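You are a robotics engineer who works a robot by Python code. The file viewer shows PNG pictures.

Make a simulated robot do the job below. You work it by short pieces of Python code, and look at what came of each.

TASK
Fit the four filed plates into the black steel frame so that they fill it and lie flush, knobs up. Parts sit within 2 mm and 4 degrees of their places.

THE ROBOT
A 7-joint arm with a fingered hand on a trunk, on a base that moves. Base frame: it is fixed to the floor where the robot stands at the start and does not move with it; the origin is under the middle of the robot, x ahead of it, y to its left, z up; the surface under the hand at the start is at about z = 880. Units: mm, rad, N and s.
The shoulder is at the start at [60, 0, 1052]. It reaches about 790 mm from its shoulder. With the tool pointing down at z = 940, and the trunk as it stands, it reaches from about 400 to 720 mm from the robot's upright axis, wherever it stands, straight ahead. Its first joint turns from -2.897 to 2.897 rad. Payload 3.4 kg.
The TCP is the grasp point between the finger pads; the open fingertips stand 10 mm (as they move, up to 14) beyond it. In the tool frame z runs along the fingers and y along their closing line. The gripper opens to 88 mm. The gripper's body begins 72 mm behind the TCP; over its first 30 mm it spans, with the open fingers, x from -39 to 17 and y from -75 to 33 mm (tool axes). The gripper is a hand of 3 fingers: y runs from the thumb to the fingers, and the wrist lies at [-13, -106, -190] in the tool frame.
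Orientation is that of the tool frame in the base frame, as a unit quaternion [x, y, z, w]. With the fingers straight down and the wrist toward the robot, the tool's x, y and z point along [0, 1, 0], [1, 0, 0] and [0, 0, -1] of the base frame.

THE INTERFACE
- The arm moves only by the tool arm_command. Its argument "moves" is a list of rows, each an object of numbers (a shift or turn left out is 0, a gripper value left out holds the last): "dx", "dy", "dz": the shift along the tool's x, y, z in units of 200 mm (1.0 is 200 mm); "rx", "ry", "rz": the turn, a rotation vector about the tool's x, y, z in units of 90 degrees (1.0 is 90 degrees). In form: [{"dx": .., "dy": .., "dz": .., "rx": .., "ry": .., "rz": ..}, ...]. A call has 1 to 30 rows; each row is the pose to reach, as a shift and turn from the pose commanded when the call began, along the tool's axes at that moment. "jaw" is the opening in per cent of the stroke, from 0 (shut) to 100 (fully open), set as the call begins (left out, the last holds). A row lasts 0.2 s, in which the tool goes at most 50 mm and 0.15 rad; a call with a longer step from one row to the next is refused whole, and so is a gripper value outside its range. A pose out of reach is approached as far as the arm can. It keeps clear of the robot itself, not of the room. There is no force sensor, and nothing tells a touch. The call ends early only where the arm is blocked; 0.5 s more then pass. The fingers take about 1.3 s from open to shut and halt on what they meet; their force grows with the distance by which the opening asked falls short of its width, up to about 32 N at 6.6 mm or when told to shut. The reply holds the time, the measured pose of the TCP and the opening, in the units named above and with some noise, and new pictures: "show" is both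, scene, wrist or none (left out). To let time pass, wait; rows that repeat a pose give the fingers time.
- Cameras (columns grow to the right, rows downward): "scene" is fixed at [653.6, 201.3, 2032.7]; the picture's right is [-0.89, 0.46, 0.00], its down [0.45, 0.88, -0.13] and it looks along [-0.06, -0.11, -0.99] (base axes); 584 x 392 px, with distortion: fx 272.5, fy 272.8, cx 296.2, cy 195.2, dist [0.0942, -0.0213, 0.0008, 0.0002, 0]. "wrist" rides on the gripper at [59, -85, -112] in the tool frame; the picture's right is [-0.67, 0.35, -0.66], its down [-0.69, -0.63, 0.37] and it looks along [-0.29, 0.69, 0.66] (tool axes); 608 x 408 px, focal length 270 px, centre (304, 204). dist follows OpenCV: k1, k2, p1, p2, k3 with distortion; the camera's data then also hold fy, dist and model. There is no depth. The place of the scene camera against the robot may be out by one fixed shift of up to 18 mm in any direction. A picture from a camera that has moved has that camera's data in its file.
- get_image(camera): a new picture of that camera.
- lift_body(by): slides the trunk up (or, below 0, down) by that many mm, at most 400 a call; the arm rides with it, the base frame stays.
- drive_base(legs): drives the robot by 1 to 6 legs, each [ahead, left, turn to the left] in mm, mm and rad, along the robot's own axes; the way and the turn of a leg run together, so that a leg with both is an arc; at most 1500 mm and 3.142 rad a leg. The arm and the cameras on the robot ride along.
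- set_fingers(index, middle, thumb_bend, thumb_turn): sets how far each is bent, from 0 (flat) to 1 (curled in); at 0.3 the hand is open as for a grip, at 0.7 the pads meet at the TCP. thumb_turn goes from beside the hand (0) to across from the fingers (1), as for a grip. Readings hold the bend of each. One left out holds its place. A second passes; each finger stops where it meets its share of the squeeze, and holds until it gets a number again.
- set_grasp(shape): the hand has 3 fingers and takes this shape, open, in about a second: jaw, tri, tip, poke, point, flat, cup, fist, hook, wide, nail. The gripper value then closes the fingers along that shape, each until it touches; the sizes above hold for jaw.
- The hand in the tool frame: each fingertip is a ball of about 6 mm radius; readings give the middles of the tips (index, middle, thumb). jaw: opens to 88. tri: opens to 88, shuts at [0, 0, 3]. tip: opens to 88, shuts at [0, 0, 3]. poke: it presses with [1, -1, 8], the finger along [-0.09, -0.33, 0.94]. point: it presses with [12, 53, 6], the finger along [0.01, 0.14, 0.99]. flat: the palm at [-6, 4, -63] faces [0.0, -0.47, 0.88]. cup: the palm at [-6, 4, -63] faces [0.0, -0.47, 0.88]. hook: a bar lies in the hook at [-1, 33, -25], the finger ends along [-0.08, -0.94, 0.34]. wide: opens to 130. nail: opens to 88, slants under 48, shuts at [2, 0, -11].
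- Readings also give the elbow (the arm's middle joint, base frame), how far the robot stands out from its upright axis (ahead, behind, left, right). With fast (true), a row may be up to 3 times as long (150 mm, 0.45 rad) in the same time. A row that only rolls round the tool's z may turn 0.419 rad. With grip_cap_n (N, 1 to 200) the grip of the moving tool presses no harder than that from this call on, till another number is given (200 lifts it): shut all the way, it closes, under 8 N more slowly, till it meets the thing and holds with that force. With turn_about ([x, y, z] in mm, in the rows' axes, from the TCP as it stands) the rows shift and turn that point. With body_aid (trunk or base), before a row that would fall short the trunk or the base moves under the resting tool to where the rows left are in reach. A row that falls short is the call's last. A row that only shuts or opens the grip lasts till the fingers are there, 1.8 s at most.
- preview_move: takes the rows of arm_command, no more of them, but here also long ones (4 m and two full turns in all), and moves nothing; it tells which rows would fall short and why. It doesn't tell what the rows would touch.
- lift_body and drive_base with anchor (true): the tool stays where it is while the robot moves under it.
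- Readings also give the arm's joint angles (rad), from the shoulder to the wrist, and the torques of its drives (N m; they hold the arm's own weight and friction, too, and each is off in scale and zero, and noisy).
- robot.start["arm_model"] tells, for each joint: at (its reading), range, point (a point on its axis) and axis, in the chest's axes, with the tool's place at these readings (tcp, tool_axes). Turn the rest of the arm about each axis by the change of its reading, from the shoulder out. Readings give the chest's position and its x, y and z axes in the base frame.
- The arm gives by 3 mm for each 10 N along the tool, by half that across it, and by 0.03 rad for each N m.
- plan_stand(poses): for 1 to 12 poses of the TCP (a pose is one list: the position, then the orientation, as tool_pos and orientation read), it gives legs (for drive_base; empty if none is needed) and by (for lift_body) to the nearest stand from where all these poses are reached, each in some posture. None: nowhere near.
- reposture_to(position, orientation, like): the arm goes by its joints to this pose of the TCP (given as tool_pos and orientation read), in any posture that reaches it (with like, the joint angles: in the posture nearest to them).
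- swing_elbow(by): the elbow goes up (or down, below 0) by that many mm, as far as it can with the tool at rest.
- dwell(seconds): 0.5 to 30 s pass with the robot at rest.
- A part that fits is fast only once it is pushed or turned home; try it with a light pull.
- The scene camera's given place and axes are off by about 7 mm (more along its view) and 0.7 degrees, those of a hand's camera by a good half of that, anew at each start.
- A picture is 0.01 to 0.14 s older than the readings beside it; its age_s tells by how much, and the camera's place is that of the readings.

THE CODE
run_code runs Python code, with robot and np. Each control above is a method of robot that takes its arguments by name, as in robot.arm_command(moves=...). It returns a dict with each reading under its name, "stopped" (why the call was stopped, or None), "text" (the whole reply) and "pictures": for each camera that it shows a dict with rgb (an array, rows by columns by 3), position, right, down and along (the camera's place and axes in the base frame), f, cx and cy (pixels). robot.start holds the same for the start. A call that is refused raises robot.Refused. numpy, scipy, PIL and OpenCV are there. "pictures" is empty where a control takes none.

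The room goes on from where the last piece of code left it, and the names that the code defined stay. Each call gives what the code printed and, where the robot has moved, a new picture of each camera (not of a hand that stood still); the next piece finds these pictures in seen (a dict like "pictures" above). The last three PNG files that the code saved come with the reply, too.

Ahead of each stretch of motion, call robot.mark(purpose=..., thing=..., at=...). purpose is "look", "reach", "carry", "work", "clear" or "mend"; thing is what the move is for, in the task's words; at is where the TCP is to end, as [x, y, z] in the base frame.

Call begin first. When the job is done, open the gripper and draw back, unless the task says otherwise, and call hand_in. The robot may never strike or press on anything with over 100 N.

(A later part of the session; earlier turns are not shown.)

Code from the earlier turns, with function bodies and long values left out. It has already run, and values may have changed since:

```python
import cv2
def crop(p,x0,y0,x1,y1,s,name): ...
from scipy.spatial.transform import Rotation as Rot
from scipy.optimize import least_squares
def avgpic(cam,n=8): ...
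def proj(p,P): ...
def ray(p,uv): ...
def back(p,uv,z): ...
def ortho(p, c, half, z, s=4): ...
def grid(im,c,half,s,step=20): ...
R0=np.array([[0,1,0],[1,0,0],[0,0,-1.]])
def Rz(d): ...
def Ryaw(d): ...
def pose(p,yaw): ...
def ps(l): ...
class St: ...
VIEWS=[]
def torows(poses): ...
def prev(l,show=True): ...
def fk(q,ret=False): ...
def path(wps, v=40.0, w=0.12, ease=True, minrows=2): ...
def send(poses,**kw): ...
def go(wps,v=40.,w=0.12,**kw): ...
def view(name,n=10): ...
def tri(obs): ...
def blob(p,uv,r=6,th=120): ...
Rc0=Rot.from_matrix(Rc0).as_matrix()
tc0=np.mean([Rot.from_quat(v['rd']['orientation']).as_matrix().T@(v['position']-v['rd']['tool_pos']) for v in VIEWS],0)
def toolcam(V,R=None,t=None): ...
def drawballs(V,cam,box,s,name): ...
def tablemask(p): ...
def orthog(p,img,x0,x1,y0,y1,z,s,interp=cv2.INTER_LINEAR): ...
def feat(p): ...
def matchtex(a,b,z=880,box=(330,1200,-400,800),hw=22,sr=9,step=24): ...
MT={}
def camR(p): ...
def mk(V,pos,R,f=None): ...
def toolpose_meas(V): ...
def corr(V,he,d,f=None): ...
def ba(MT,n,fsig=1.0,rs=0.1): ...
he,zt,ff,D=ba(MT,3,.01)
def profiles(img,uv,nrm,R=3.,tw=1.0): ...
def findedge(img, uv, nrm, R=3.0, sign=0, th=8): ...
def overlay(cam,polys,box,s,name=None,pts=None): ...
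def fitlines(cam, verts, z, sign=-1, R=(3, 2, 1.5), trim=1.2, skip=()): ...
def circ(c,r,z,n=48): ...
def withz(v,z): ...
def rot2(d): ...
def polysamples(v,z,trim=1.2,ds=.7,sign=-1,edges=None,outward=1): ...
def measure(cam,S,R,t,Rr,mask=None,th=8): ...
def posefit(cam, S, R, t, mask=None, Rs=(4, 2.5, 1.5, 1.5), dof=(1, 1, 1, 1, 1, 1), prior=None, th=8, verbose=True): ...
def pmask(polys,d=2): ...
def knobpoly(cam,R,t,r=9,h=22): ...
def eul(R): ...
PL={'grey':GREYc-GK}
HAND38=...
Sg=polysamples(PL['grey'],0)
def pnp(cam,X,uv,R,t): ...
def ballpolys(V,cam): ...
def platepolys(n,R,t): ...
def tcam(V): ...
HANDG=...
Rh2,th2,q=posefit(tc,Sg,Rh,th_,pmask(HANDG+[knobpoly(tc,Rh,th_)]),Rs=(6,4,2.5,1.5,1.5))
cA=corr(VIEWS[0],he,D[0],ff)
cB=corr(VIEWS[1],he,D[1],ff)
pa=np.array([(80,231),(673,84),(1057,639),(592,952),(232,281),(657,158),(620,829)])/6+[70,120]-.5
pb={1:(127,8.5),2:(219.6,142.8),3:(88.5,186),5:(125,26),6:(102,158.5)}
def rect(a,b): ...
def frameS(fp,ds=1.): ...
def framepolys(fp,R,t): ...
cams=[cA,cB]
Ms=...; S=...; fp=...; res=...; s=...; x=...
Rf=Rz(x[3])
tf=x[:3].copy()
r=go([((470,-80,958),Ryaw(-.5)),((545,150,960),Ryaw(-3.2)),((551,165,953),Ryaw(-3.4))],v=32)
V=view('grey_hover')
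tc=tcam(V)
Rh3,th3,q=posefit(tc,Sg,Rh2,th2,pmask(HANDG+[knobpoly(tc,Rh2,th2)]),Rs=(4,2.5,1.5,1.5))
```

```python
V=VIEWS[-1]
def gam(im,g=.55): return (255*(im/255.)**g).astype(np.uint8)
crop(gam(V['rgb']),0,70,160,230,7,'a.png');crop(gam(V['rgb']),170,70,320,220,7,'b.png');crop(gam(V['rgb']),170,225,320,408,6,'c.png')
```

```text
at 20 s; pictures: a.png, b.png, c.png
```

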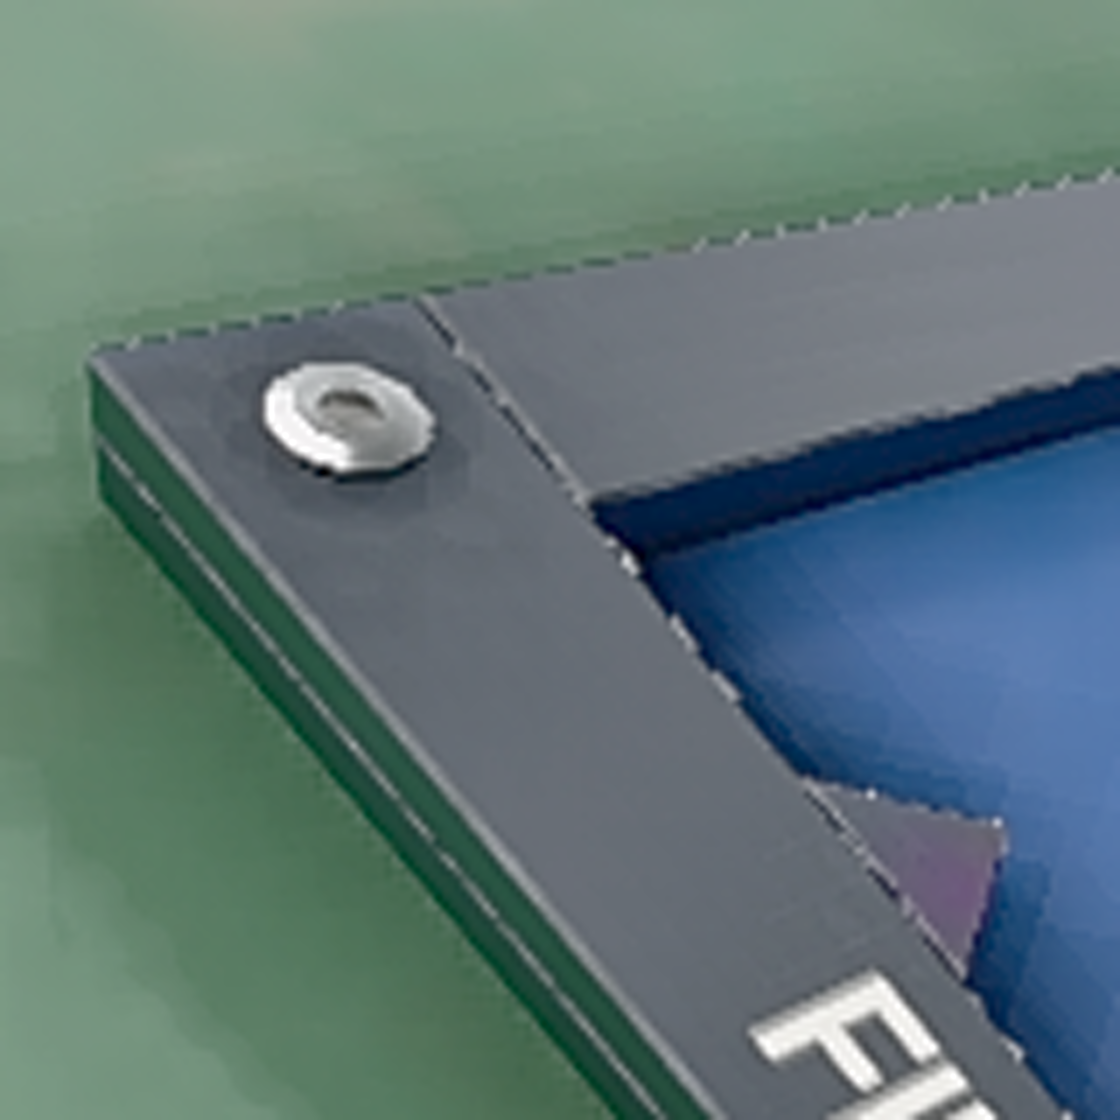

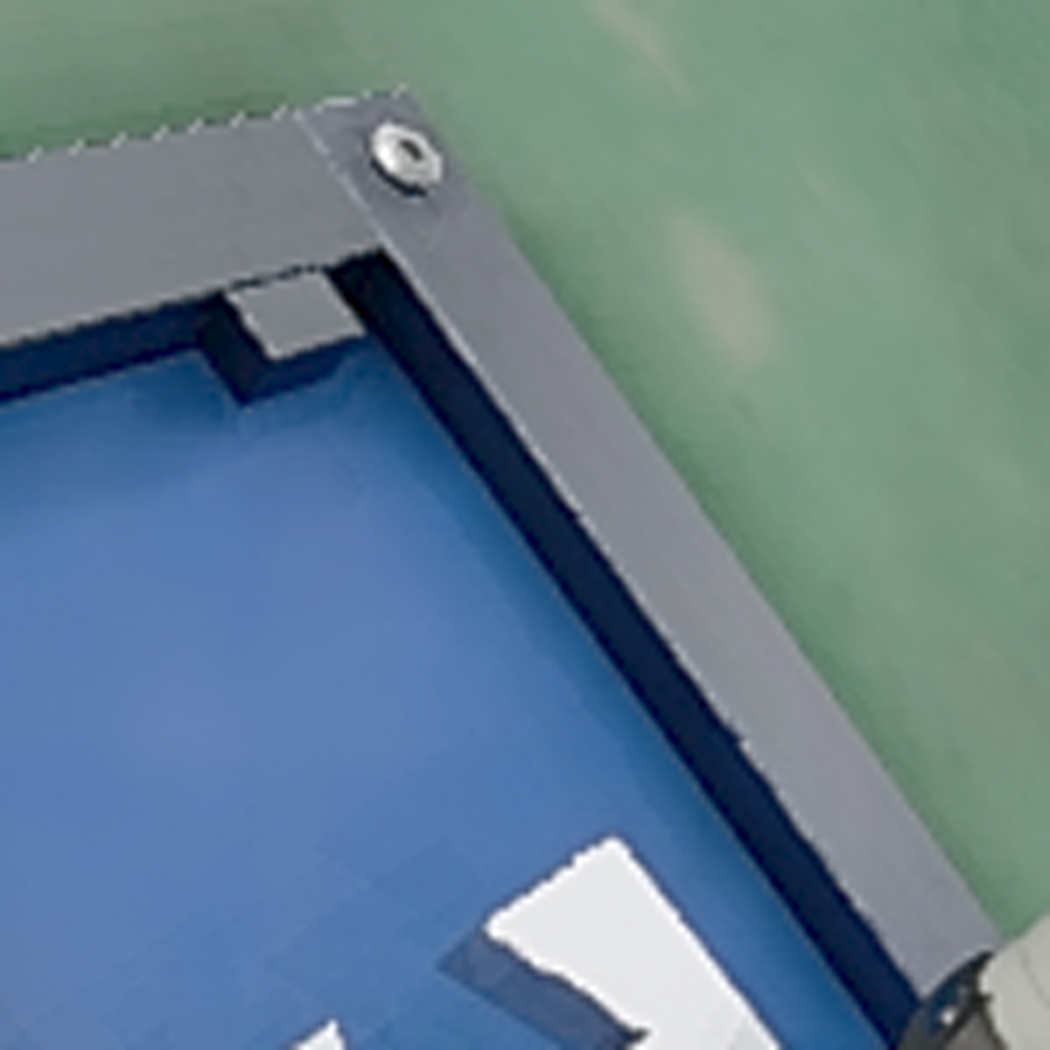

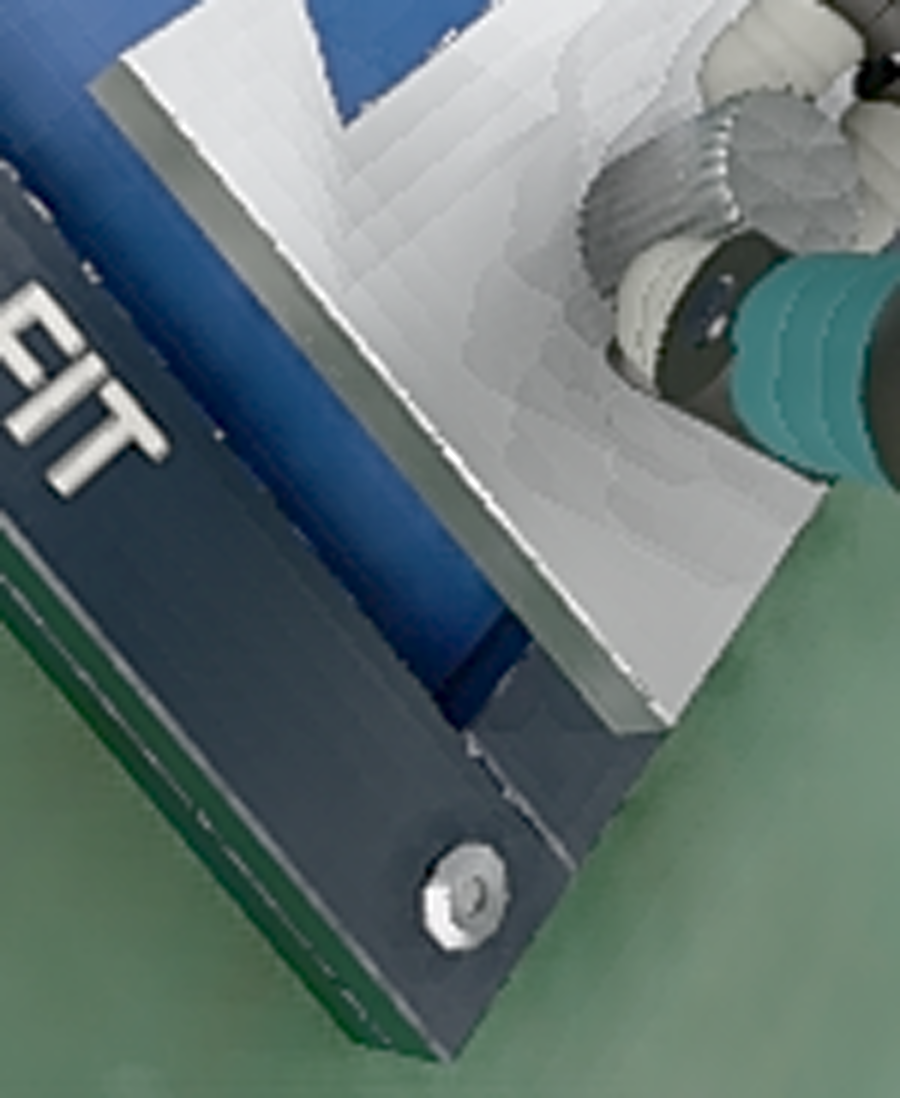

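```python
print([ (i,v['name']) for i,v in enumerate(VIEWS)])
def offsetpoly(v,d):
    n=len(v);t=np.roll(v,-1,0)-v;t/=np.linalg.norm(t,axis=1)[:,None];no=np.c_[t[:,1],-t[:,0]];c=(no*v).sum(1)+d
    return np.array([np.linalg.solve(np.array([no[i-1],no[i]]),[c[i-1],c[i]]) for i in range(n)])
def facing(cam,S,R,t,m=0.12):
    P=S[:,:3]@R.T+t;N=S[:,6:9]@R.T;d=cam['position']-P; return (d*N).sum(1)/np.abs(d@R[:,2])>m
def fillmask(cam,P,d=1):
    m=np.zeros((408,608),np.uint8); cv2.fillPoly(m,[np.round(proj(cam,P)*16).astype(np.int32)],1,shift=4)
    return cv2.dilate(m,np.ones((2*d+1,2*d+1),np.uint8)) if d else m
def platemask(cam,n,R,t,T=10,d=3):
    m=0
    for z in np.linspace(0,-T,6): m=m|fillmask(cam,withz(PL[n],z)@R.T+t,d)
    return m|pmask([knobpoly(cam,R,t)],d)
HAND100=[[(230,372),(232,345),(265,310),(305,295),(330,255),(345,225),(318,225),(304,198),(340,172),(400,150),(607,240),(607,407),(470,407),(435,295),(350,337),(290,367),(250,380)]]
def gimg(cam):
    c=dict(cam); c['rgb']=(255*(cam['rgb']/255.)**.7).astype(np.float32); return c
use=[0,1,2,3,5,8]
for i in use:
    for j in use:
        if i<j and (i,j) not in MT and not (i==3 and j==5): MT[i,j]=matchtex(VIEWS[i],VIEWS[j],z=882)
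print({k:len(v) for k,v in MT.items()})
class Prob:
    def __init__(s): s.x=[];s.ix={};s.pr=[]
    def add(s,n,v,sig=None,mean=None):
        v=np.atleast_1d(np.array(v,float)); s.ix[n]=slice(len(s.x),len(s.x)+len(v)); s.x=list(s.x)+list(v)
        if sig is not None: s.pr.append((n,v.copy() if mean is None else np.array(mean,float),np.array(sig,float)))
    def d(s,x=None):
        x=np.array(s.x) if x is None else x; return {n:x[i] for n,i in s.ix.items()}
def rob(e,c): return np.sign(e)*c*np.sqrt(np.log1p((e/c)**2))
def frameSamples(p):
    a,b,A,B,dep=p['fd']; zf=p['fpose'][2]
    S=frameS(p['fd'])
    Sfl=S[S[:,10]>=4].copy(); Sfl[:,2]=-dep; Sfl[:,10]+=4
    Sb=S[S[:,10]<4].copy(); Sb[:,2]=p['zt'][0]-zf; Sb[:,10]+=12
    return np.r_[S,Sfl,Sb]
def frameX(p,p0,S):
    e=S[:,10].astype(int); X=S[:,:3].copy(); d=p['fd']-p0['fd']
    so=np.array([[0,-d[3]],[d[2],0],[0,d[3]],[-d[2],0]]);si=np.array([[0,-d[1]],[d[0],0],[0,d[1]],[-d[0],0]])
    X[:,:2]+=np.r_[so,si,si,so][e]; X[:,2]=np.r_[[0]*8,[-p['fd'][4]]*4,[p['zt'][0]-p['fpose'][2]]*4][e]
    return X@Rz(p['fpose'][3]).T+p['fpose'][:3]
def plateX(p,p0,S,n,key):
    e=S[:,10].astype(int); m=len(PL[n]); X=S[:,:3]+S[:,6:9]*(p['off_'+n]-p0['off_'+n])[e%m][:,None]
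    X[:,2]=np.where(e<m,p['T'][0],0); x,y,a=p[key]
    return X@Rz(a).T+[x,y,p['zt'][0]]
def solveBA(pb,use,fviews,pviews,Rs=(4,2.5,1.5,1.5),bottom=True):
    for Rr in Rs:
        p0=pb.d(); cam=lambda p,i: corr(VIEWS[i],p['he'],p['D%d'%i],p['f'][0]); obs=[]
        for i,mask in fviews.items():
            c=gimg(cam(p0,i)); S=frameSamples(p0); R,t=Rz(p0['fpose'][3]),p0['fpose'][:3]
            S=S[(S[:,10]<8)|(facing(c,S,R,t,.3)&(bottom|(S[:,10]<12)))]
            q,nn,ok=measure(c,S,R,t,Rr,mask,6); obs.append((i,'frame',None,S[ok],q[ok],nn[ok]))
        for i,n,key,hm in pviews:
            c=gimg(cam(p0,i)); v=offsetpoly(PL[n],p0['off_'+n]); R=Rz(p0[key][2]); t=np.r_[p0[key][:2],p0['zt']+p0['T']]
            mask=pmask(hm+[knobpoly(c,R,t)]); S=polysamples(v,0); q,nn,ok=measure(c,S,R,t,Rr,mask,8); obs.append((i,n,key,S[ok],q[ok],nn[ok]))
            if bottom:
                S=polysamples(v,-p0['T'][0],3,sign=0); S[:,10]+=len(v); S=S[facing(c,S,R,t,.3)]
                q,nn,ok=measure(c,S,R,t,min(Rr,2),mask|fillmask(c,withz(v,0)@R.T+t,2),4); obs.append((i,n,key,S[ok],q[ok],nn[ok]))
        def res(x,raw=False):
            p=pb.d(x); cams={i:cam(p,i) for i in use}; r=[(p[n]-m)/s for n,m,s in pb.pr]; E=[]
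            for (i,j),m in MT.items():
                if m and i in use and j in use:
                    e=(back(cams[i],np.array([q[0] for q in m]),p['zt'][0])-back(cams[j],np.array([q[1] for q in m]),p['zt'][0]))[:,:2]
                    r.append(rob(e.ravel(),.3)/.3); E.append(((i,j),e))
            for i,n,key,S,q,nn in obs:
                X=frameX(p,p0,S) if n=='frame' else plateX(p,p0,S,n,key)
                e=((proj(cams[i],X)-q)*nn).sum(1); r.append(rob(e,.12*Rr+.1)/.9); E.append(((i,n),S[:,10],e))
            return E if raw else np.concatenate(r)
        s=least_squares(res,np.array(pb.x),max_nfev=12); pb.x=list(s.x)
    sd=pb.d(np.sqrt(np.diag(np.linalg.pinv(s.jac.T@s.jac))))
    for n,v in pb.d().items(): print(n,v.round(2),'+-',sd[n].round(2))
    for E in res(s.x,True):
        if len(E)==2: print(E[0],len(E[1]),np.median(E[1],0).round(2),np.median(np.abs(E[1])).round(2))
        else: print(E[0],{int(k):round(float(np.median(E[2][E[1]==k])),2) for k in np.unique(E[1])})
    return obs
pb=Prob(); pb.add('he',he,[2.5]*3+[.3]*3,np.zeros(6)); pb.add('f',269.5,.5); pb.add('zt',zt,4,880)
for i in use: pb.add('D%d'%i,D[i] if i<3 else np.zeros(6),[.7]*3+[.12]*3,np.zeros(6))
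pb.add('fpose',[584,201,901,-106.7]); pb.add('fd',[75.3,55,95,75,10.]); pb.add('T',9.5)
pb.add('off_grey',np.zeros(12),.7); pb.add('g1',[462,-105.2,-102.4]); pb.add('g2',[456,-117.5,-101])
tc=tcam(VIEWS[8])
fviews={0:None,1:None,8:pmask(HANDG)|platemask(tc,'grey',Rh3,th3)}
pviews=[(2,'grey','g1',HAND100),(3,'grey','g1',HAND38),(5,'grey','g2',HAND38)]
obs=solveBA(pb,use,fviews,pviews)
```

```text
[(0, 'start'), (1, 'way1'), (2, 'grey_above'), (3, 'grey_low'), (4, 'grey_grip'), (5, 'grey_low2'), (6, 'grey_grip2'), (7, 'grey_lift'), (8, 'grey_hover')]
{(0, 1): 83, (0, 2): 45, (1, 2): 86, (0, 3): 30, (0, 5): 23, (0, 8): 28, (1, 3): 58, (1, 5): 48, (1, 8): 45, (2, 3): 101, (2, 5): 98, (2, 8): 2, (3, 8): 3, (5, 8): 4}
he [-0.19 -0.04  0.74  0.04 -0.06  0.07] +- [2.48 2.47 2.12 0.07 0.06 0.14]
f [269.35] +- [0.41]
zt [882.01] +- [2.15]
D0 [-0.29  0.11 -0.04  0.02  0.05  0.01] +- [0.48 0.42 0.48 0.06 0.06 0.05]
D1 [ 1.12 -0.26 -0.38  0.03 -0.01  0.05] +- [0.31 0.3  0.32 0.05 0.05 0.05]
D2 [-0.   -0.08 -0.4  -0.    0.01  0.01] +- [0.36 0.35 0.32 0.05 0.05 0.05]
D3 [-0.24  0.56 -0.01 -0.01 -0.09  0.04] +- [0.37 0.34 0.34 0.05 0.05 0.05]
D5 [-0.34 -0.4   0.41 -0.06 -0.01 -0.05] +- [0.39 0.36 0.34 0.05 0.05 0.05]
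D8 [-0.26  0.09  0.37  0.02  0.06 -0.07] +- [0.53 0.5  0.32 0.05 0.05 0.06]
fpose [ 584.51  200.98  901.46 -106.72] +- [2.57 2.52 2.15 0.13]
fd [75.09 54.86 94.61 74.97 10.27] +- [0.17 0.13 0.2  0.16 0.11]
T [8.33] +- [0.1]
off_grey [ 0.03 -0.07 -0.04 -0.11 -0.13  0.03  0.13  0.01 -0.02 -0.08  0.08 -0.1 ] +- [0.31 0.32 0.32 0.34 0.34 0.31 0.3  0.3  0.3  0.3  0.31 0.3 ]
g1 [ 462.49 -105.4  -102.45] +- [2.54 2.5  0.15]
g2 [ 456.04 -117.4  -101.09] +- [2.54 2.51 0.17]
(0, 1) 83 [-0.02 -0.02] 0.08
(0, 2) 45 [-0.01  0.04] 0.08
(1, 2) 86 [-0.02  0.01] 0.08
(0, 3) 30 [ 0.   -0.02] 0.07
(0, 5) 23 [ 0.02 -0.  ] 0.08
(0, 8) 28 [-0.    0.03] 0.1
(1, 3) 58 [0.04 0.  ] 0.08
(1, 5) 48 [-0.03  0.02] 0.06
(1, 8) 45 [ 0.01 -0.05] 0.09
(2, 3) 101 [ 0.03 -0.02] 0.09
(2, 5) 98 [-0.   -0.01] 0.07
(2, 8) 2 [0.12 0.11] 0.12
(3, 8) 3 [-0.03  0.03] 0.03
(5, 8) 4 [0.13 0.05] 0.12
(0, 'frame') {0: -0.1, 1: 0.16, 2: -0.11, 3: 0.06, 4: 0.14, 5: 0.13, 6: -0.16, 7: 0.26, 10: -0.04, 11: -0.26, 12: 0.33}
(1, 'frame') {0: -0.02, 1: 0.26, 2: -0.07, 3: -0.37, 4: 0.27, 5: 0.23, 6: -0.2, 7: 0.24, 10: -0.01, 11: -0.0, 13: -0.04}
(8, 'frame') {0: 0.03, 1: -0.07, 2: -0.09, 3: -0.18, 4: 0.21, 5: -0.2, 6: -0.11, 7: 0.23, 9: -1.18, 10: 0.12, 11: -0.68}
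(2, 'grey') {0: -0.11, 1: 0.04, 2: 0.08, 3: 0.0, 4: 0.01, 5: -0.0, 6: 0.26, 7: 0.01, 8: -0.27, 9: -0.2, 10: 0.11, 11: -0.02}
(2, 'grey') {12: -0.02, 20: 0.01}
(3, 'grey') {0: 0.06, 1: -0.43, 2: -0.26, 5: 0.24, 6: -0.16, 7: -0.01, 8: 0.17, 9: 0.13, 10: -0.17, 11: 0.08}
(3, 'grey') {12: 0.1, 20: 0.07}
(5, 'grey') {0: -0.05, 1: -0.18, 2: -0.2, 5: -0.2, 6: -0.02, 7: 0.03, 8: 0.01, 9: -0.01, 10: 0.01, 11: -0.01}
(5, 'grey') {12: 0.03, 20: -0.02}
at 20 s; pictures: none, as the robot has not moved
```

```python
import copy
pb2=copy.deepcopy(pb)
obs=solveBA(pb2,use,fviews,pviews,Rs=(2,1.5,1.5),bottom=False)
p=pb2.d(); c=corr(VIEWS[8],p['he'],p['D8'],p['f'][0]); c['rgb']=gam(c['rgb'])
Rf=Rz(p['fpose'][3]);tf=p['fpose'][:3];fd=p['fd']
pl=[(withz(rect(*fd[:2]),0)@Rf.T+tf,(255,0,0)),(withz(rect(*fd[2:4]),0)@Rf.T+tf,(255,0,0)),(withz(rect(*fd[:2]),-fd[4])@Rf.T+tf,(255,255,0)),(withz(rect(*fd[2:4]),-fd[4])@Rf.T+tf,(255,255,0)),(withz(rect(*fd[2:4]),p['zt'][0]-tf[2])@Rf.T+tf,(255,0,255))]
o=[o for o in obs if o[0]==8][0]
overlay(c,pl,(0,70,250,230),6,'a.png',o[4]);overlay(c,pl,(150,230,320,408),6,'b.png',o[4]);
```

```text
he [-0.11 -0.02  0.69  0.01 -0.06  0.1 ] +- [2.48 2.47 2.12 0.07 0.06 0.14]
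f [269.63] +- [0.42]
zt [881.88] +- [2.15]
D0 [-0.43  0.19  0.04  0.02  0.04  0.01] +- [0.48 0.42 0.48 0.06 0.06 0.05]
D1 [ 1.06 -0.22 -0.33  0.02 -0.02  0.05] +- [0.31 0.3  0.33 0.05 0.05 0.05]
D2 [-0.06 -0.09 -0.4  -0.    0.01 -0.  ] +- [0.36 0.35 0.32 0.05 0.05 0.05]
D3 [-0.04  0.5  -0.16 -0.02 -0.09  0.04] +- [0.37 0.34 0.34 0.05 0.05 0.05]
D5 [-0.36 -0.44  0.37 -0.06 -0.01 -0.05] +- [0.39 0.36 0.34 0.05 0.05 0.05]
D8 [-0.16  0.05  0.42  0.03  0.06 -0.06] +- [0.53 0.5  0.32 0.05 0.05 0.06]
fpose [ 584.69  200.91  901.74 -106.74] +- [2.57 2.52 2.15 0.13]
fd [74.97 54.85 94.49 74.95 10.32] +- [0.17 0.13 0.2  0.16 0.11]
T [9.75] +- [0.35]
off_grey [-0.26 -0.44 -0.1  -0.26 -0.2   0.04 -0.06 -0.17  0.08 -0.1   0.28 -0.3 ] +- [0.31 0.33 0.32 0.34 0.34 0.31 0.3  0.3  0.3  0.3  0.31 0.3 ]
g1 [ 461.88 -105.1  -102.49] +- [2.54 2.51 0.16]
g2 [ 455.21 -117.05 -101.15] +- [2.55 2.51 0.18]
(0, 1) 83 [-0.01 -0.04] 0.07
(0, 2) 45 [0.01 0.03] 0.09
(1, 2) 86 [-0.02  0.  ] 0.08
(0, 3) 30 [-0. -0.] 0.06
(0, 5) 23 [ 0.02 -0.01] 0.07
(0, 8) 28 [-0.    0.01] 0.1
(1, 3) 58 [0.01 0.01] 0.06
(1, 5) 48 [-0.02  0.01] 0.06
(1, 8) 45 [ 0.02 -0.03] 0.09
(2, 3) 101 [ 0.   -0.02] 0.09
(2, 5) 98 [-0.01 -0.01] 0.07
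(2, 8) 2 [0.12 0.15] 0.14
(3, 8) 3 [0.02 0.07] 0.06
(5, 8) 4 [0.14 0.07] 0.13
(0, 'frame') {0: -0.06, 1: 0.13, 2: -0.16, 3: 0.02, 4: 0.08, 5: 0.17, 6: -0.11, 7: 0.34, 10: 0.0, 11: -0.23}
(1, 'frame') {0: 0.02, 1: 0.1, 2: -0.07, 3: -0.28, 4: 0.22, 5: 0.43, 6: -0.19, 7: 0.3, 10: 0.02, 11: -0.04}
(8, 'frame') {0: 0.05, 1: 0.0, 2: -0.02, 3: -0.2, 4: 0.18, 5: -0.18, 6: -0.2, 7: 0.18, 9: -1.07, 10: 0.09, 11: -0.55}
(2, 'grey') {0: -0.01, 1: -0.01, 2: 0.01, 3: 0.02, 4: 0.02, 5: -0.01, 6: 0.03, 7: 0.01, 8: -0.08, 9: -0.11, 10: -0.02, 11: -0.04}
(3, 'grey') {0: 0.0, 1: 0.02, 2: 0.0, 5: 0.24, 6: -0.01, 7: -0.05, 8: 0.04, 9: 0.05, 10: -0.02, 11: 0.05}
(5, 'grey') {0: 0.0, 1: 0.08, 2: -0.04, 5: -0.19, 6: 0.01, 7: 0.06, 8: 0.01, 9: 0.04, 10: 0.01, 11: 0.04}
at 20 s; pictures: a.png, b.png
```

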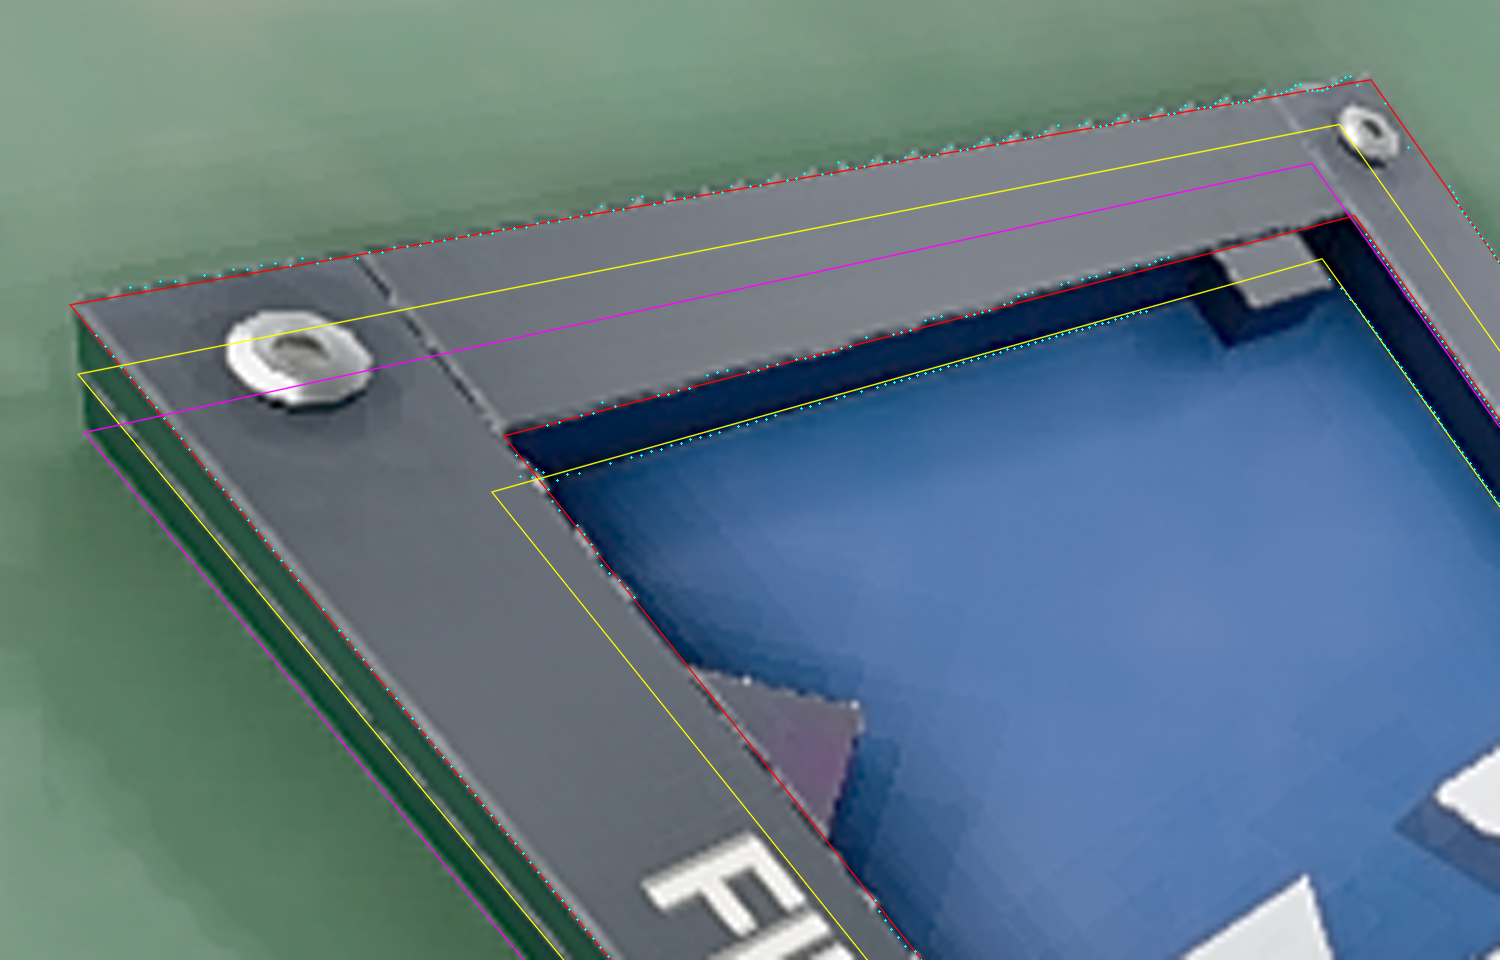

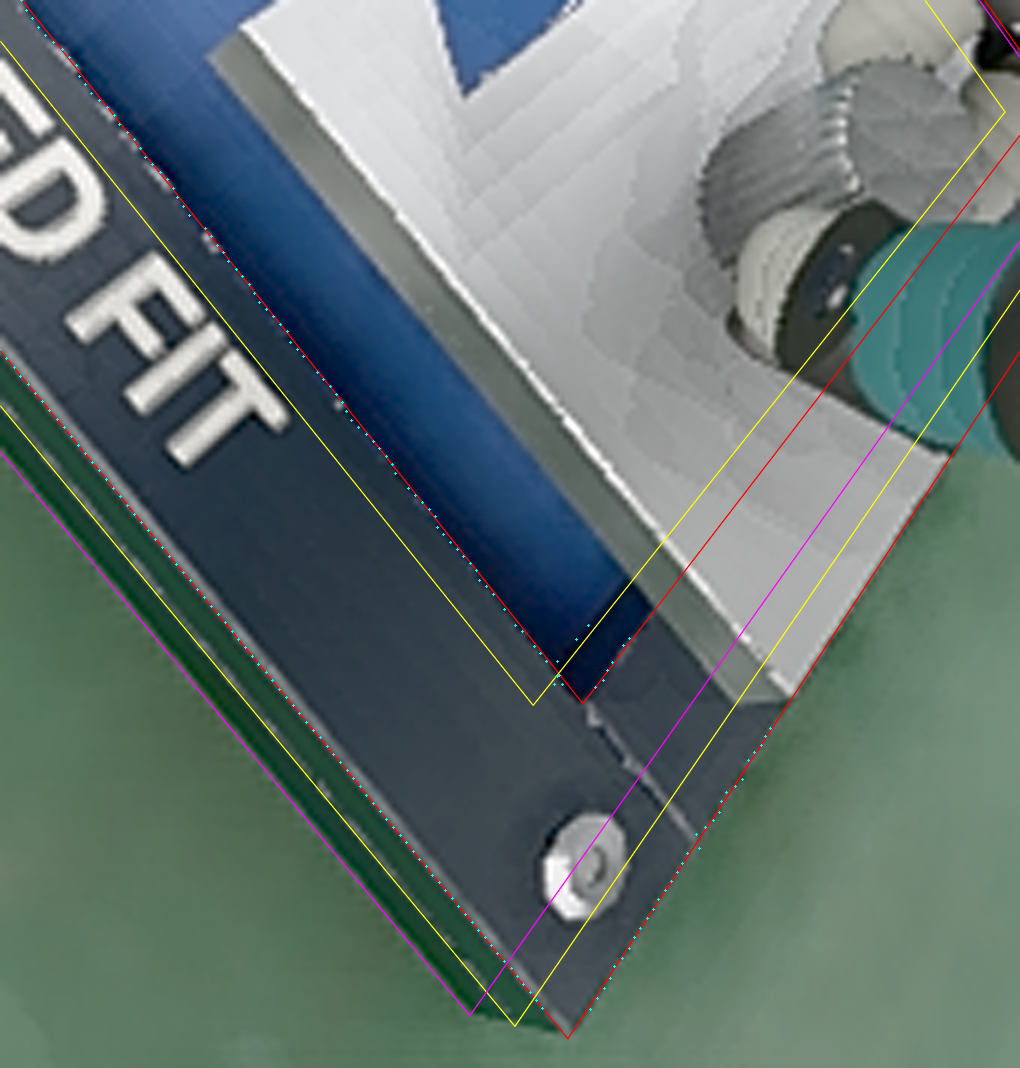

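```python
def frameSamples(p):
    a,b,A,B,dep,bev=p['fd']
    S=frameS(p['fd'])
    Sfl=S[S[:,10]>=4].copy(); Sfl[:,2]=-dep; Sfl[:,10]+=4; Sfl[:,:2]+=Sfl[:,6:8]*bev
    Sfl=Sfl[Sfl[:,1]>-b+12]
    return np.r_[S,Sfl]
def frameX(p,p0,S):
    e=S[:,10].astype(int); X=S[:,:3].copy(); d=p['fd']-p0['fd']
    so=np.array([[0,-d[3]],[d[2],0],[0,d[3]],[-d[2],0]]);si=np.array([[0,-d[1]],[d[0],0],[0,d[1]],[-d[0],0]])
    X[:,:2]+=np.r_[so,si,si][e]+(e>=8)[:,None]*S[:,6:8]*d[5]; X[:,2]=np.r_[[0]*8,[-p['fd'][4]]*4][e]
    return X@Rz(p['fpose'][3]).T+p['fpose'][:3]
p=pb2.d()
pb=Prob(); pb.add('he',p['he'],[2.5]*3+[.3]*3,np.zeros(6)); pb.add('f',269.5,.3); pb.add('zt',p['zt'],4,880)
for i in use: pb.add('D%d'%i,p['D%d'%i],[.7]*3+[.12]*3,np.zeros(6))
pb.add('fpose',p['fpose']); pb.add('fd',np.r_[p['fd'],.5]); pb.add('T',10,.05)
pb.add('off_grey',p['off_grey'],1.5,np.zeros(12)); pb.add('g1',p['g1']); pb.add('g2',p['g2'])
obs=solveBA(pb,use,fviews,pviews,Rs=(2,1.5,1.5),bottom=False)
p=pb.d(); gv2=offsetpoly(PL['grey'],p['off_grey']); print((gv2-gv2[1]).round(2))
c=corr(VIEWS[3],p['he'],p['D3'],p['f'][0]); R=Rz(p['g1'][2]); t=np.r_[p['g1'][:2],p['zt']+10]
c2=corr(VIEWS[2],p['he'],p['D2'],p['f'][0])
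X,e=tri([(c2,np.array([476,428])/5+[150,190]-.5),(c,np.array([814,530])/7+[190,180]-.5)]); print('knob top',R.T@(X-t),e)
```

```text
he [-0.12 -0.04  0.72  0.02 -0.06  0.09] +- [2.48 2.47 2.12 0.06 0.06 0.14]
f [269.6] +- [0.28]
zt [881.95] +- [2.16]
D0 [-0.41  0.09 -0.05  0.03  0.04  0.01] +- [0.46 0.42 0.48 0.06 0.06 0.05]
D1 [ 1.07 -0.24 -0.34  0.03 -0.01  0.05] +- [0.3  0.3  0.33 0.05 0.05 0.05]
D2 [-0.07 -0.05 -0.39  0.    0.01  0.  ] +- [0.36 0.35 0.32 0.05 0.05 0.05]
D3 [-0.04  0.53 -0.13 -0.02 -0.09  0.04] +- [0.37 0.35 0.34 0.05 0.05 0.05]
D5 [-0.38 -0.4   0.42 -0.06 -0.01 -0.05] +- [0.39 0.36 0.34 0.05 0.05 0.05]
D8 [-0.17  0.08  0.43  0.02  0.06 -0.08] +- [0.52 0.49 0.32 0.05 0.05 0.06]
fpose [ 584.78  200.96  901.47 -106.74] +- [2.55 2.52 2.16 0.13]
fd [75.19 54.91 94.56 75.02  9.01  1.13] +- [0.17 0.13 0.2  0.17 0.29 0.21]
T [10.] +- [0.05]
off_grey [-0.35 -0.54 -0.12 -0.33 -0.25  0.03 -0.1  -0.22  0.09 -0.12  0.34 -0.35] +- [0.62 0.63 0.63 0.64 0.64 0.63 0.62 0.62 0.62 0.62 0.62 0.62]
g1 [ 461.62 -104.97 -102.48] +- [2.58 2.56 0.16]
g2 [ 454.92 -116.92 -101.14] +- [2.58 2.57 0.18]
(0, 1) 83 [-0.01 -0.04] 0.07
(0, 2) 45 [0.01 0.03] 0.09
(1, 2) 86 [-0.02 -0.  ] 0.08
(0, 3) 30 [0.   0.01] 0.05
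(0, 5) 23 [ 0.02 -0.01] 0.08
(0, 8) 28 [-0.01 -0.  ] 0.09
(1, 3) 58 [0.   0.01] 0.06
(1, 5) 48 [-0.01  0.01] 0.06
(1, 8) 45 [ 0.02 -0.05] 0.08
(2, 3) 101 [-0.   -0.01] 0.09
(2, 5) 98 [-0.01 -0.01] 0.07
(2, 8) 2 [0.11 0.15] 0.13
(3, 8) 3 [0.03 0.06] 0.06
(5, 8) 4 [0.14 0.07] 0.14
(0, 'frame') {0: -0.06, 1: 0.08, 2: -0.1, 3: 0.1, 4: 0.07, 5: 0.11, 6: -0.17, 7: 0.17, 10: 0.09, 11: -0.01}
(1, 'frame') {0: 0.01, 1: 0.16, 2: -0.05, 3: -0.32, 4: 0.22, 5: 0.21, 6: -0.22, 7: 0.32, 10: 0.08, 11: -0.17}
(8, 'frame') {0: 0.05, 1: -0.19, 2: -0.07, 3: -0.2, 4: 0.2, 5: -0.3, 6: -0.14, 7: 0.06, 10: -0.02, 11: -0.06}
(2, 'grey') {0: 0.01, 1: -0.03, 2: 0.0, 3: 0.0, 4: 0.0, 5: -0.0, 6: -0.01, 7: 0.01, 8: -0.06, 9: -0.12, 10: -0.05, 11: -0.04}
(3, 'grey') {0: -0.02, 1: 0.07, 2: 0.04, 5: 0.25, 6: 0.02, 7: -0.05, 8: 0.05, 9: 0.04, 10: 0.01, 11: 0.04}
(5, 'grey') {0: 0.01, 1: 0.12, 2: -0.03, 5: -0.2, 6: 0.02, 7: 0.07, 8: 0.01, 9: 0.06, 10: 0.01, 11: 0.04}
[[-73.26   0.  ]
 [  0.     0.  ]
 [  0.    53.73]
 [-17.97  53.73]
 [-23.96  67.7 ]
 [-39.51  67.7 ]
 [-45.69  53.75]
 [-73.39  53.75]
 [-73.39  34.99]
 [-57.44  41.95]
 [-57.44  11.67]
 [-73.26  18.57]]
knob top [ 0.04851714  0.29916087 21.09238346] [array([0.04, 0.16]), array([-0.06, -0.2 ])]
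at 20 s; pictures: none, as the robot has not moved
```

```python
he=p['he'].copy(); ff=p['f'][0]; zt=p['zt'][0]; FD=p['fd'].copy(); FPOSE=p['fpose'].copy()
PL['grey']=gv2-[0.05,0.3]; KH=21
Sg=polysamples(PL['grey'],0)
TGT={'grey':np.array([73.75,-54.2])-PL['grey'][1]}
print(TGT)
FS=frameS(FD)
Rfw,tfw=Rz(FPOSE[3]),FPOSE[:3].copy()
def tcam(V):
    c=toolcam(V,Rot.from_rotvec(np.radians(he[3:])).as_matrix()@Rc0,tc0+he[:3]); c['f']=ff; return c
def knobpoly(cam,R,t,r=9,h=21): return proj(cam,np.r_[circ((0,0),r,0),circ((0,0),r,h)]@R.T+t)
def platepolys(n,R,t): return [(withz(PL[n],0)@R.T+t,(255,0,0)),(withz(PL[n],-8.5)@R.T+t,(255,255,0)),(circ((0,0),8,21)@R.T+t,(255,0,0))]
PLACED={}
def assess(V,n,Rh,th,hand=None,Rs=(4,2.5,1.5,1.5),fRs=(5,3,2,1.5),name='a.png',box=(0,40,400,408),sc=3):
    tc=gimg(tcam(V)); hand=HANDG if hand is None else hand
    Rh,th,q=posefit(tc,polysamples(PL[n],0,sign=SIGN.get(n,-1)),Rh,th,pmask(hand+[knobpoly(tc,Rh,th)]),Rs=Rs)
    P,Rt=toolpose_meas(V); Rf0,tf0=Rt.T@Rfw,Rt.T@(tfw-P)
    m=pmask(hand)|platemask(tc,n,Rh,th)
    for k,(Rk,tk) in PLACED.items(): m=m|platemask(tc,k,Rf0@Rk,Rf0@tk+tf0,T=0,d=3)
    Rf,tf,q2=posefit(tc,FS,Rf0,tf0,m,Rs=fRs,prior=[3,3,3,.15,.15,.3],th=6)
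    Rr,tr=Rf.T@Rh,Rf.T@(th-tf)
    print('frame shift vs readings',(Rt@(tf-tf0)).round(2),np.degrees(Rot.from_matrix(Rt@Rf@Rf0.T@Rt.T).as_rotvec()).round(2))
    print('in hand',th.round(2),eul(R0@Rh)); print('in frame',tr.round(2),'err',(tr[:2]-TGT[n]).round(2),'yaw,tilt v,tilt u',eul(Rr))
    B=withz(PL[n],-10)@Rr.T+tr; print('bottom z range',B[:,2].min().round(2),B[:,2].max().round(2),'bottom err',(Rr@[0,0,-10]+tr)[:2]-TGT[n])
    c=tcam(V); c['rgb']=gam(c['rgb'],.7)
    overlay(c,platepolys(n,Rh,th)+[(withz(rect(*FD[:2]),0)@Rf.T+tf,(255,0,0)),(withz(rect(*FD[2:4]),0)@Rf.T+tf,(255,0,0)),(withz(PL[n]+TGT[n],0)@Rf.T+tf,(0,255,0))],box,sc,name)
    return dict(Rh=Rh,th=th,Rf=Rf,tf=tf,Rr=Rr,tr=tr,n=n,V=V)
SIGN={}
def goal(a,h,duv=(0,0),level=1.,dyaw=0):
    # commanded tool pose that puts the plate's top at height h over the frame's top, over its place
    Rr=a['Rr']; yaw=eul(Rr)[0]; tilt=Rot.from_matrix(Rz(-yaw)@Rr).as_rotvec()
    Rd=Rz(dyaw)@Rot.from_rotvec(tilt*(1-level)).as_matrix(); td=np.r_[TGT[a['n']]+duv,h]
    Rp,tp=a['Rf']@Rd,a['Rf']@td+a['tf']      # wanted plate pose in present tool axes
    dR=Rp@a['Rh'].T; dt=tp-dR@a['th']
    return a['V']['cmdP']+a['V']['cmdR']@dt, a['V']['cmdR']@dR
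A=assess(VIEWS[8],'grey',Rh3,th3-[0,0,1.5])
g=goal(A,14); print(g[0],eul(g[1]@R0.T))
```

```text
{'grey': array([ 44.23910461, -23.95004552])}
  n 297 med 0.065 sd [0.05 0.08 0.11 0.14 0.3  0.12] edges {0: (101, 0.01), 1: (31, 0.01), 5: (3, 0.12), 6: (37, 0.0), 7: (24, 0.03), 8: (19, 0.04), 9: (38, 0.21), 10: (21, 0.18), 11: (23, -0.06)}
  n 720 med 0.099 sd [0.08 0.04 0.07 0.04 0.08 0.03] edges {0: (184, 0.02), 1: (28, -0.19), 2: (108, -0.07), 3: (131, -0.1), 4: (105, 0.18), 5: (7, -0.3), 6: (101, -0.16), 7: (56, 0.65)}
frame shift vs readings [ 0.18 -0.04 -0.37] [ 0.01 -0.03  0.06]
in hand [ 0.27 -3.78 15.19] [-103.51   -3.     -0.49]
in frame [ 43.8  -26.71  37.55] err [-0.44 -2.76] yaw,tilt v,tilt u [-0.09 -2.78 -0.48]
bottom z range 25.24 29.25 bottom err [ 0.043833   -2.84346972]
[553.15084155 163.03292199 929.49628606] [-3.32 -1.12  2.59]
at 20 s; pictures: a.png
```

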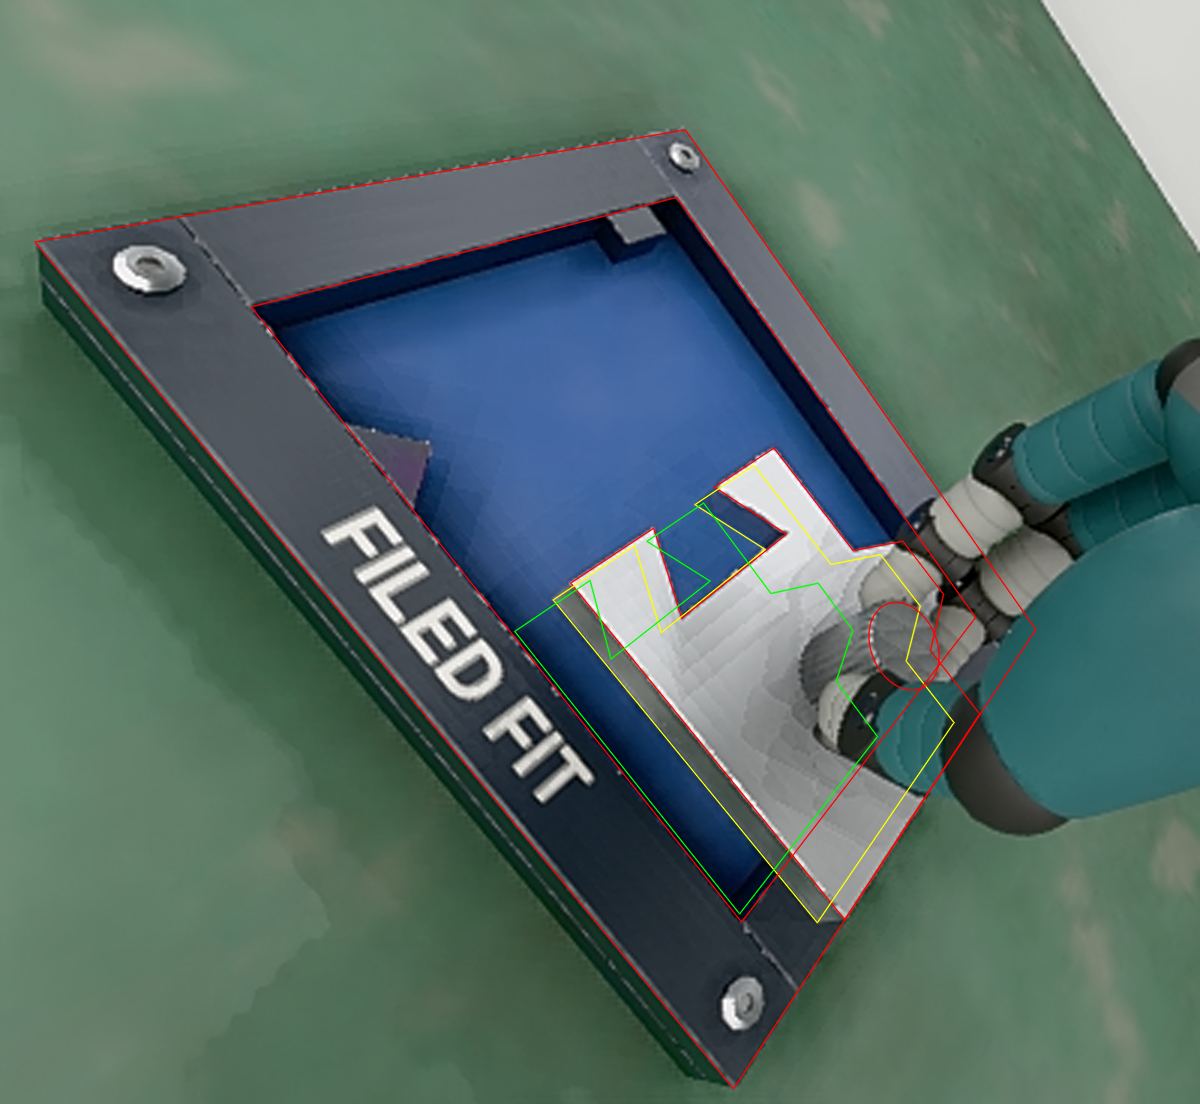

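```python
g=goal(A,14,duv=(-.4,.4))
r=go([g],v=12)
V=view('grey_h14'); A=assess(V,'grey',A['Rh'],A['th'])
```

```text
t 20.9 stopped None cmd [553.6 163.3 929.5] meas-cmd [-1.3  0.1  1.1] rot [-0.2   0.14 -0.03] w 10.7
  q [-0.826, 0.485, -0.548, 1.773, -0.009, 0.323, 0.487] tq [-0.61, -8.34, -2.89, -7.94, -0.02, -0.88, 0.16] chest [0.6, 0.5, 1051.1]
  n 291 med 0.062 sd [0.05 0.09 0.11 0.14 0.28 0.11] edges {0: (100, -0.01), 1: (30, 0.03), 5: (4, 0.09), 6: (37, 0.02), 7: (23, 0.02), 8: (16, 0.49), 9: (35, 0.08), 10: (22, 0.01), 11: (24, -0.06)}
  n 696 med 0.138 sd [0.08 0.04 0.06 0.04 0.08 0.03] edges {0: (173, 0.02), 1: (54, -0.12), 2: (99, -0.1), 3: (130, -0.66), 4: (80, 0.16), 6: (100, -0.17), 7: (60, -0.24)}
frame shift vs readings [-0.53 -0.31 -0.23] [0.05 0.04 0.04]
in hand [-0.04 -3.99 15.  ] [-101.81   -3.37   -0.81]
in frame [ 45.25 -23.35  14.37] err [1.01 0.6 ] yaw,tilt v,tilt u [ 1.65 -0.91 -0.36]
bottom z range 3.53 5.03 bottom err [1.17060284 0.5364315 ]
at 21 s; pictures: scene, wrist, a.png
```

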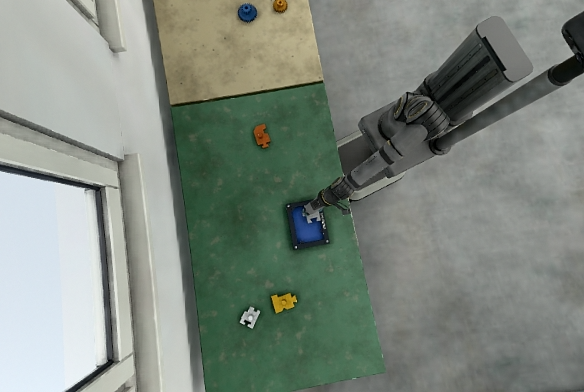

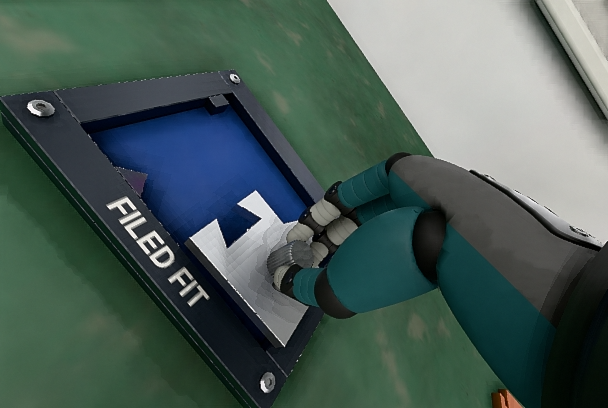

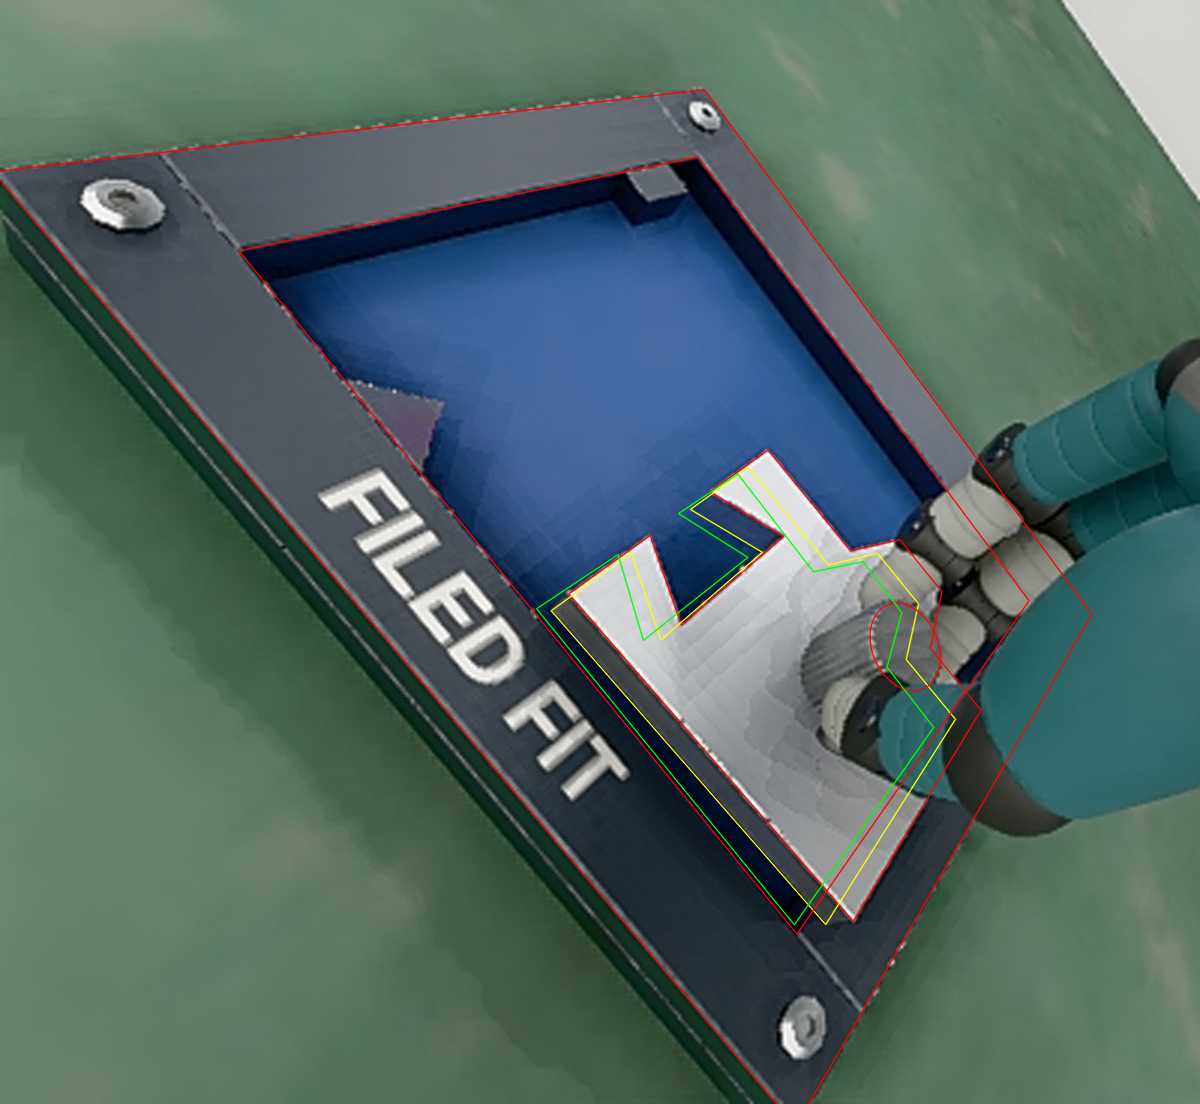

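```python
g1=goal(A,12.5,duv=(-.7,.5)); g2=goal(A,5,duv=(-.7,.5))
r=send([g1,goal(A,11.5,duv=(-.7,.5)),goal(A,9,duv=(-.7,.5)),goal(A,6.5,duv=(-.7,.5)),g2])
print(r['fingertips'])
V=view('grey_h5'); A=assess(V,'grey',A['Rh'],A['th'])
```

```text
t 22.2 stopped None cmd [553.9 164.7 920.2] meas-cmd [-0.5  1.5  0.8] rot [ 0.15  0.09 -0.09] w 10.7
  q [-0.845, 0.511, -0.565, 1.784, 0.0, 0.29, 0.532] tq [0.01, -8.28, -2.97, -8.13, 0.04, -0.87, 0.07] chest [0.6, 0.5, 1051.1]
[[4.6, 12.6, 3.3], [-9.8, 10.1, 3.6], [-0.1, -11.6, 1.5]]
  n 298 med 0.059 sd [0.04 0.08 0.11 0.14 0.27 0.11] edges {0: (101, -0.01), 1: (30, 0.02), 5: (4, 0.2), 6: (36, 0.03), 7: (23, 0.0), 8: (20, 0.28), 9: (38, 0.05), 10: (22, 0.03), 11: (24, -0.03)}
  n 624 med 0.147 sd [0.09 0.03 0.05 0.03 0.08 0.03] edges {0: (167, 0.0), 1: (48, -0.05), 2: (101, -0.11), 3: (124, -0.56), 4: (32, 0.18), 6: (94, -0.18), 7: (58, -0.55)}
frame shift vs readings [-0.16  0.58 -0.24] [0.05 0.04 0.15]
in hand [-0.08 -4.04 14.93] [-101.73   -3.58   -0.78]
in frame [ 43.04 -22.83   4.87] err [-1.2   1.12] yaw,tilt v,tilt u [-0.    0.14 -0.03]
bottom z range -5.21 -5.0 bottom err [-1.22455882  1.11173805]
at 22 s; pictures: scene, wrist, a.png
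```

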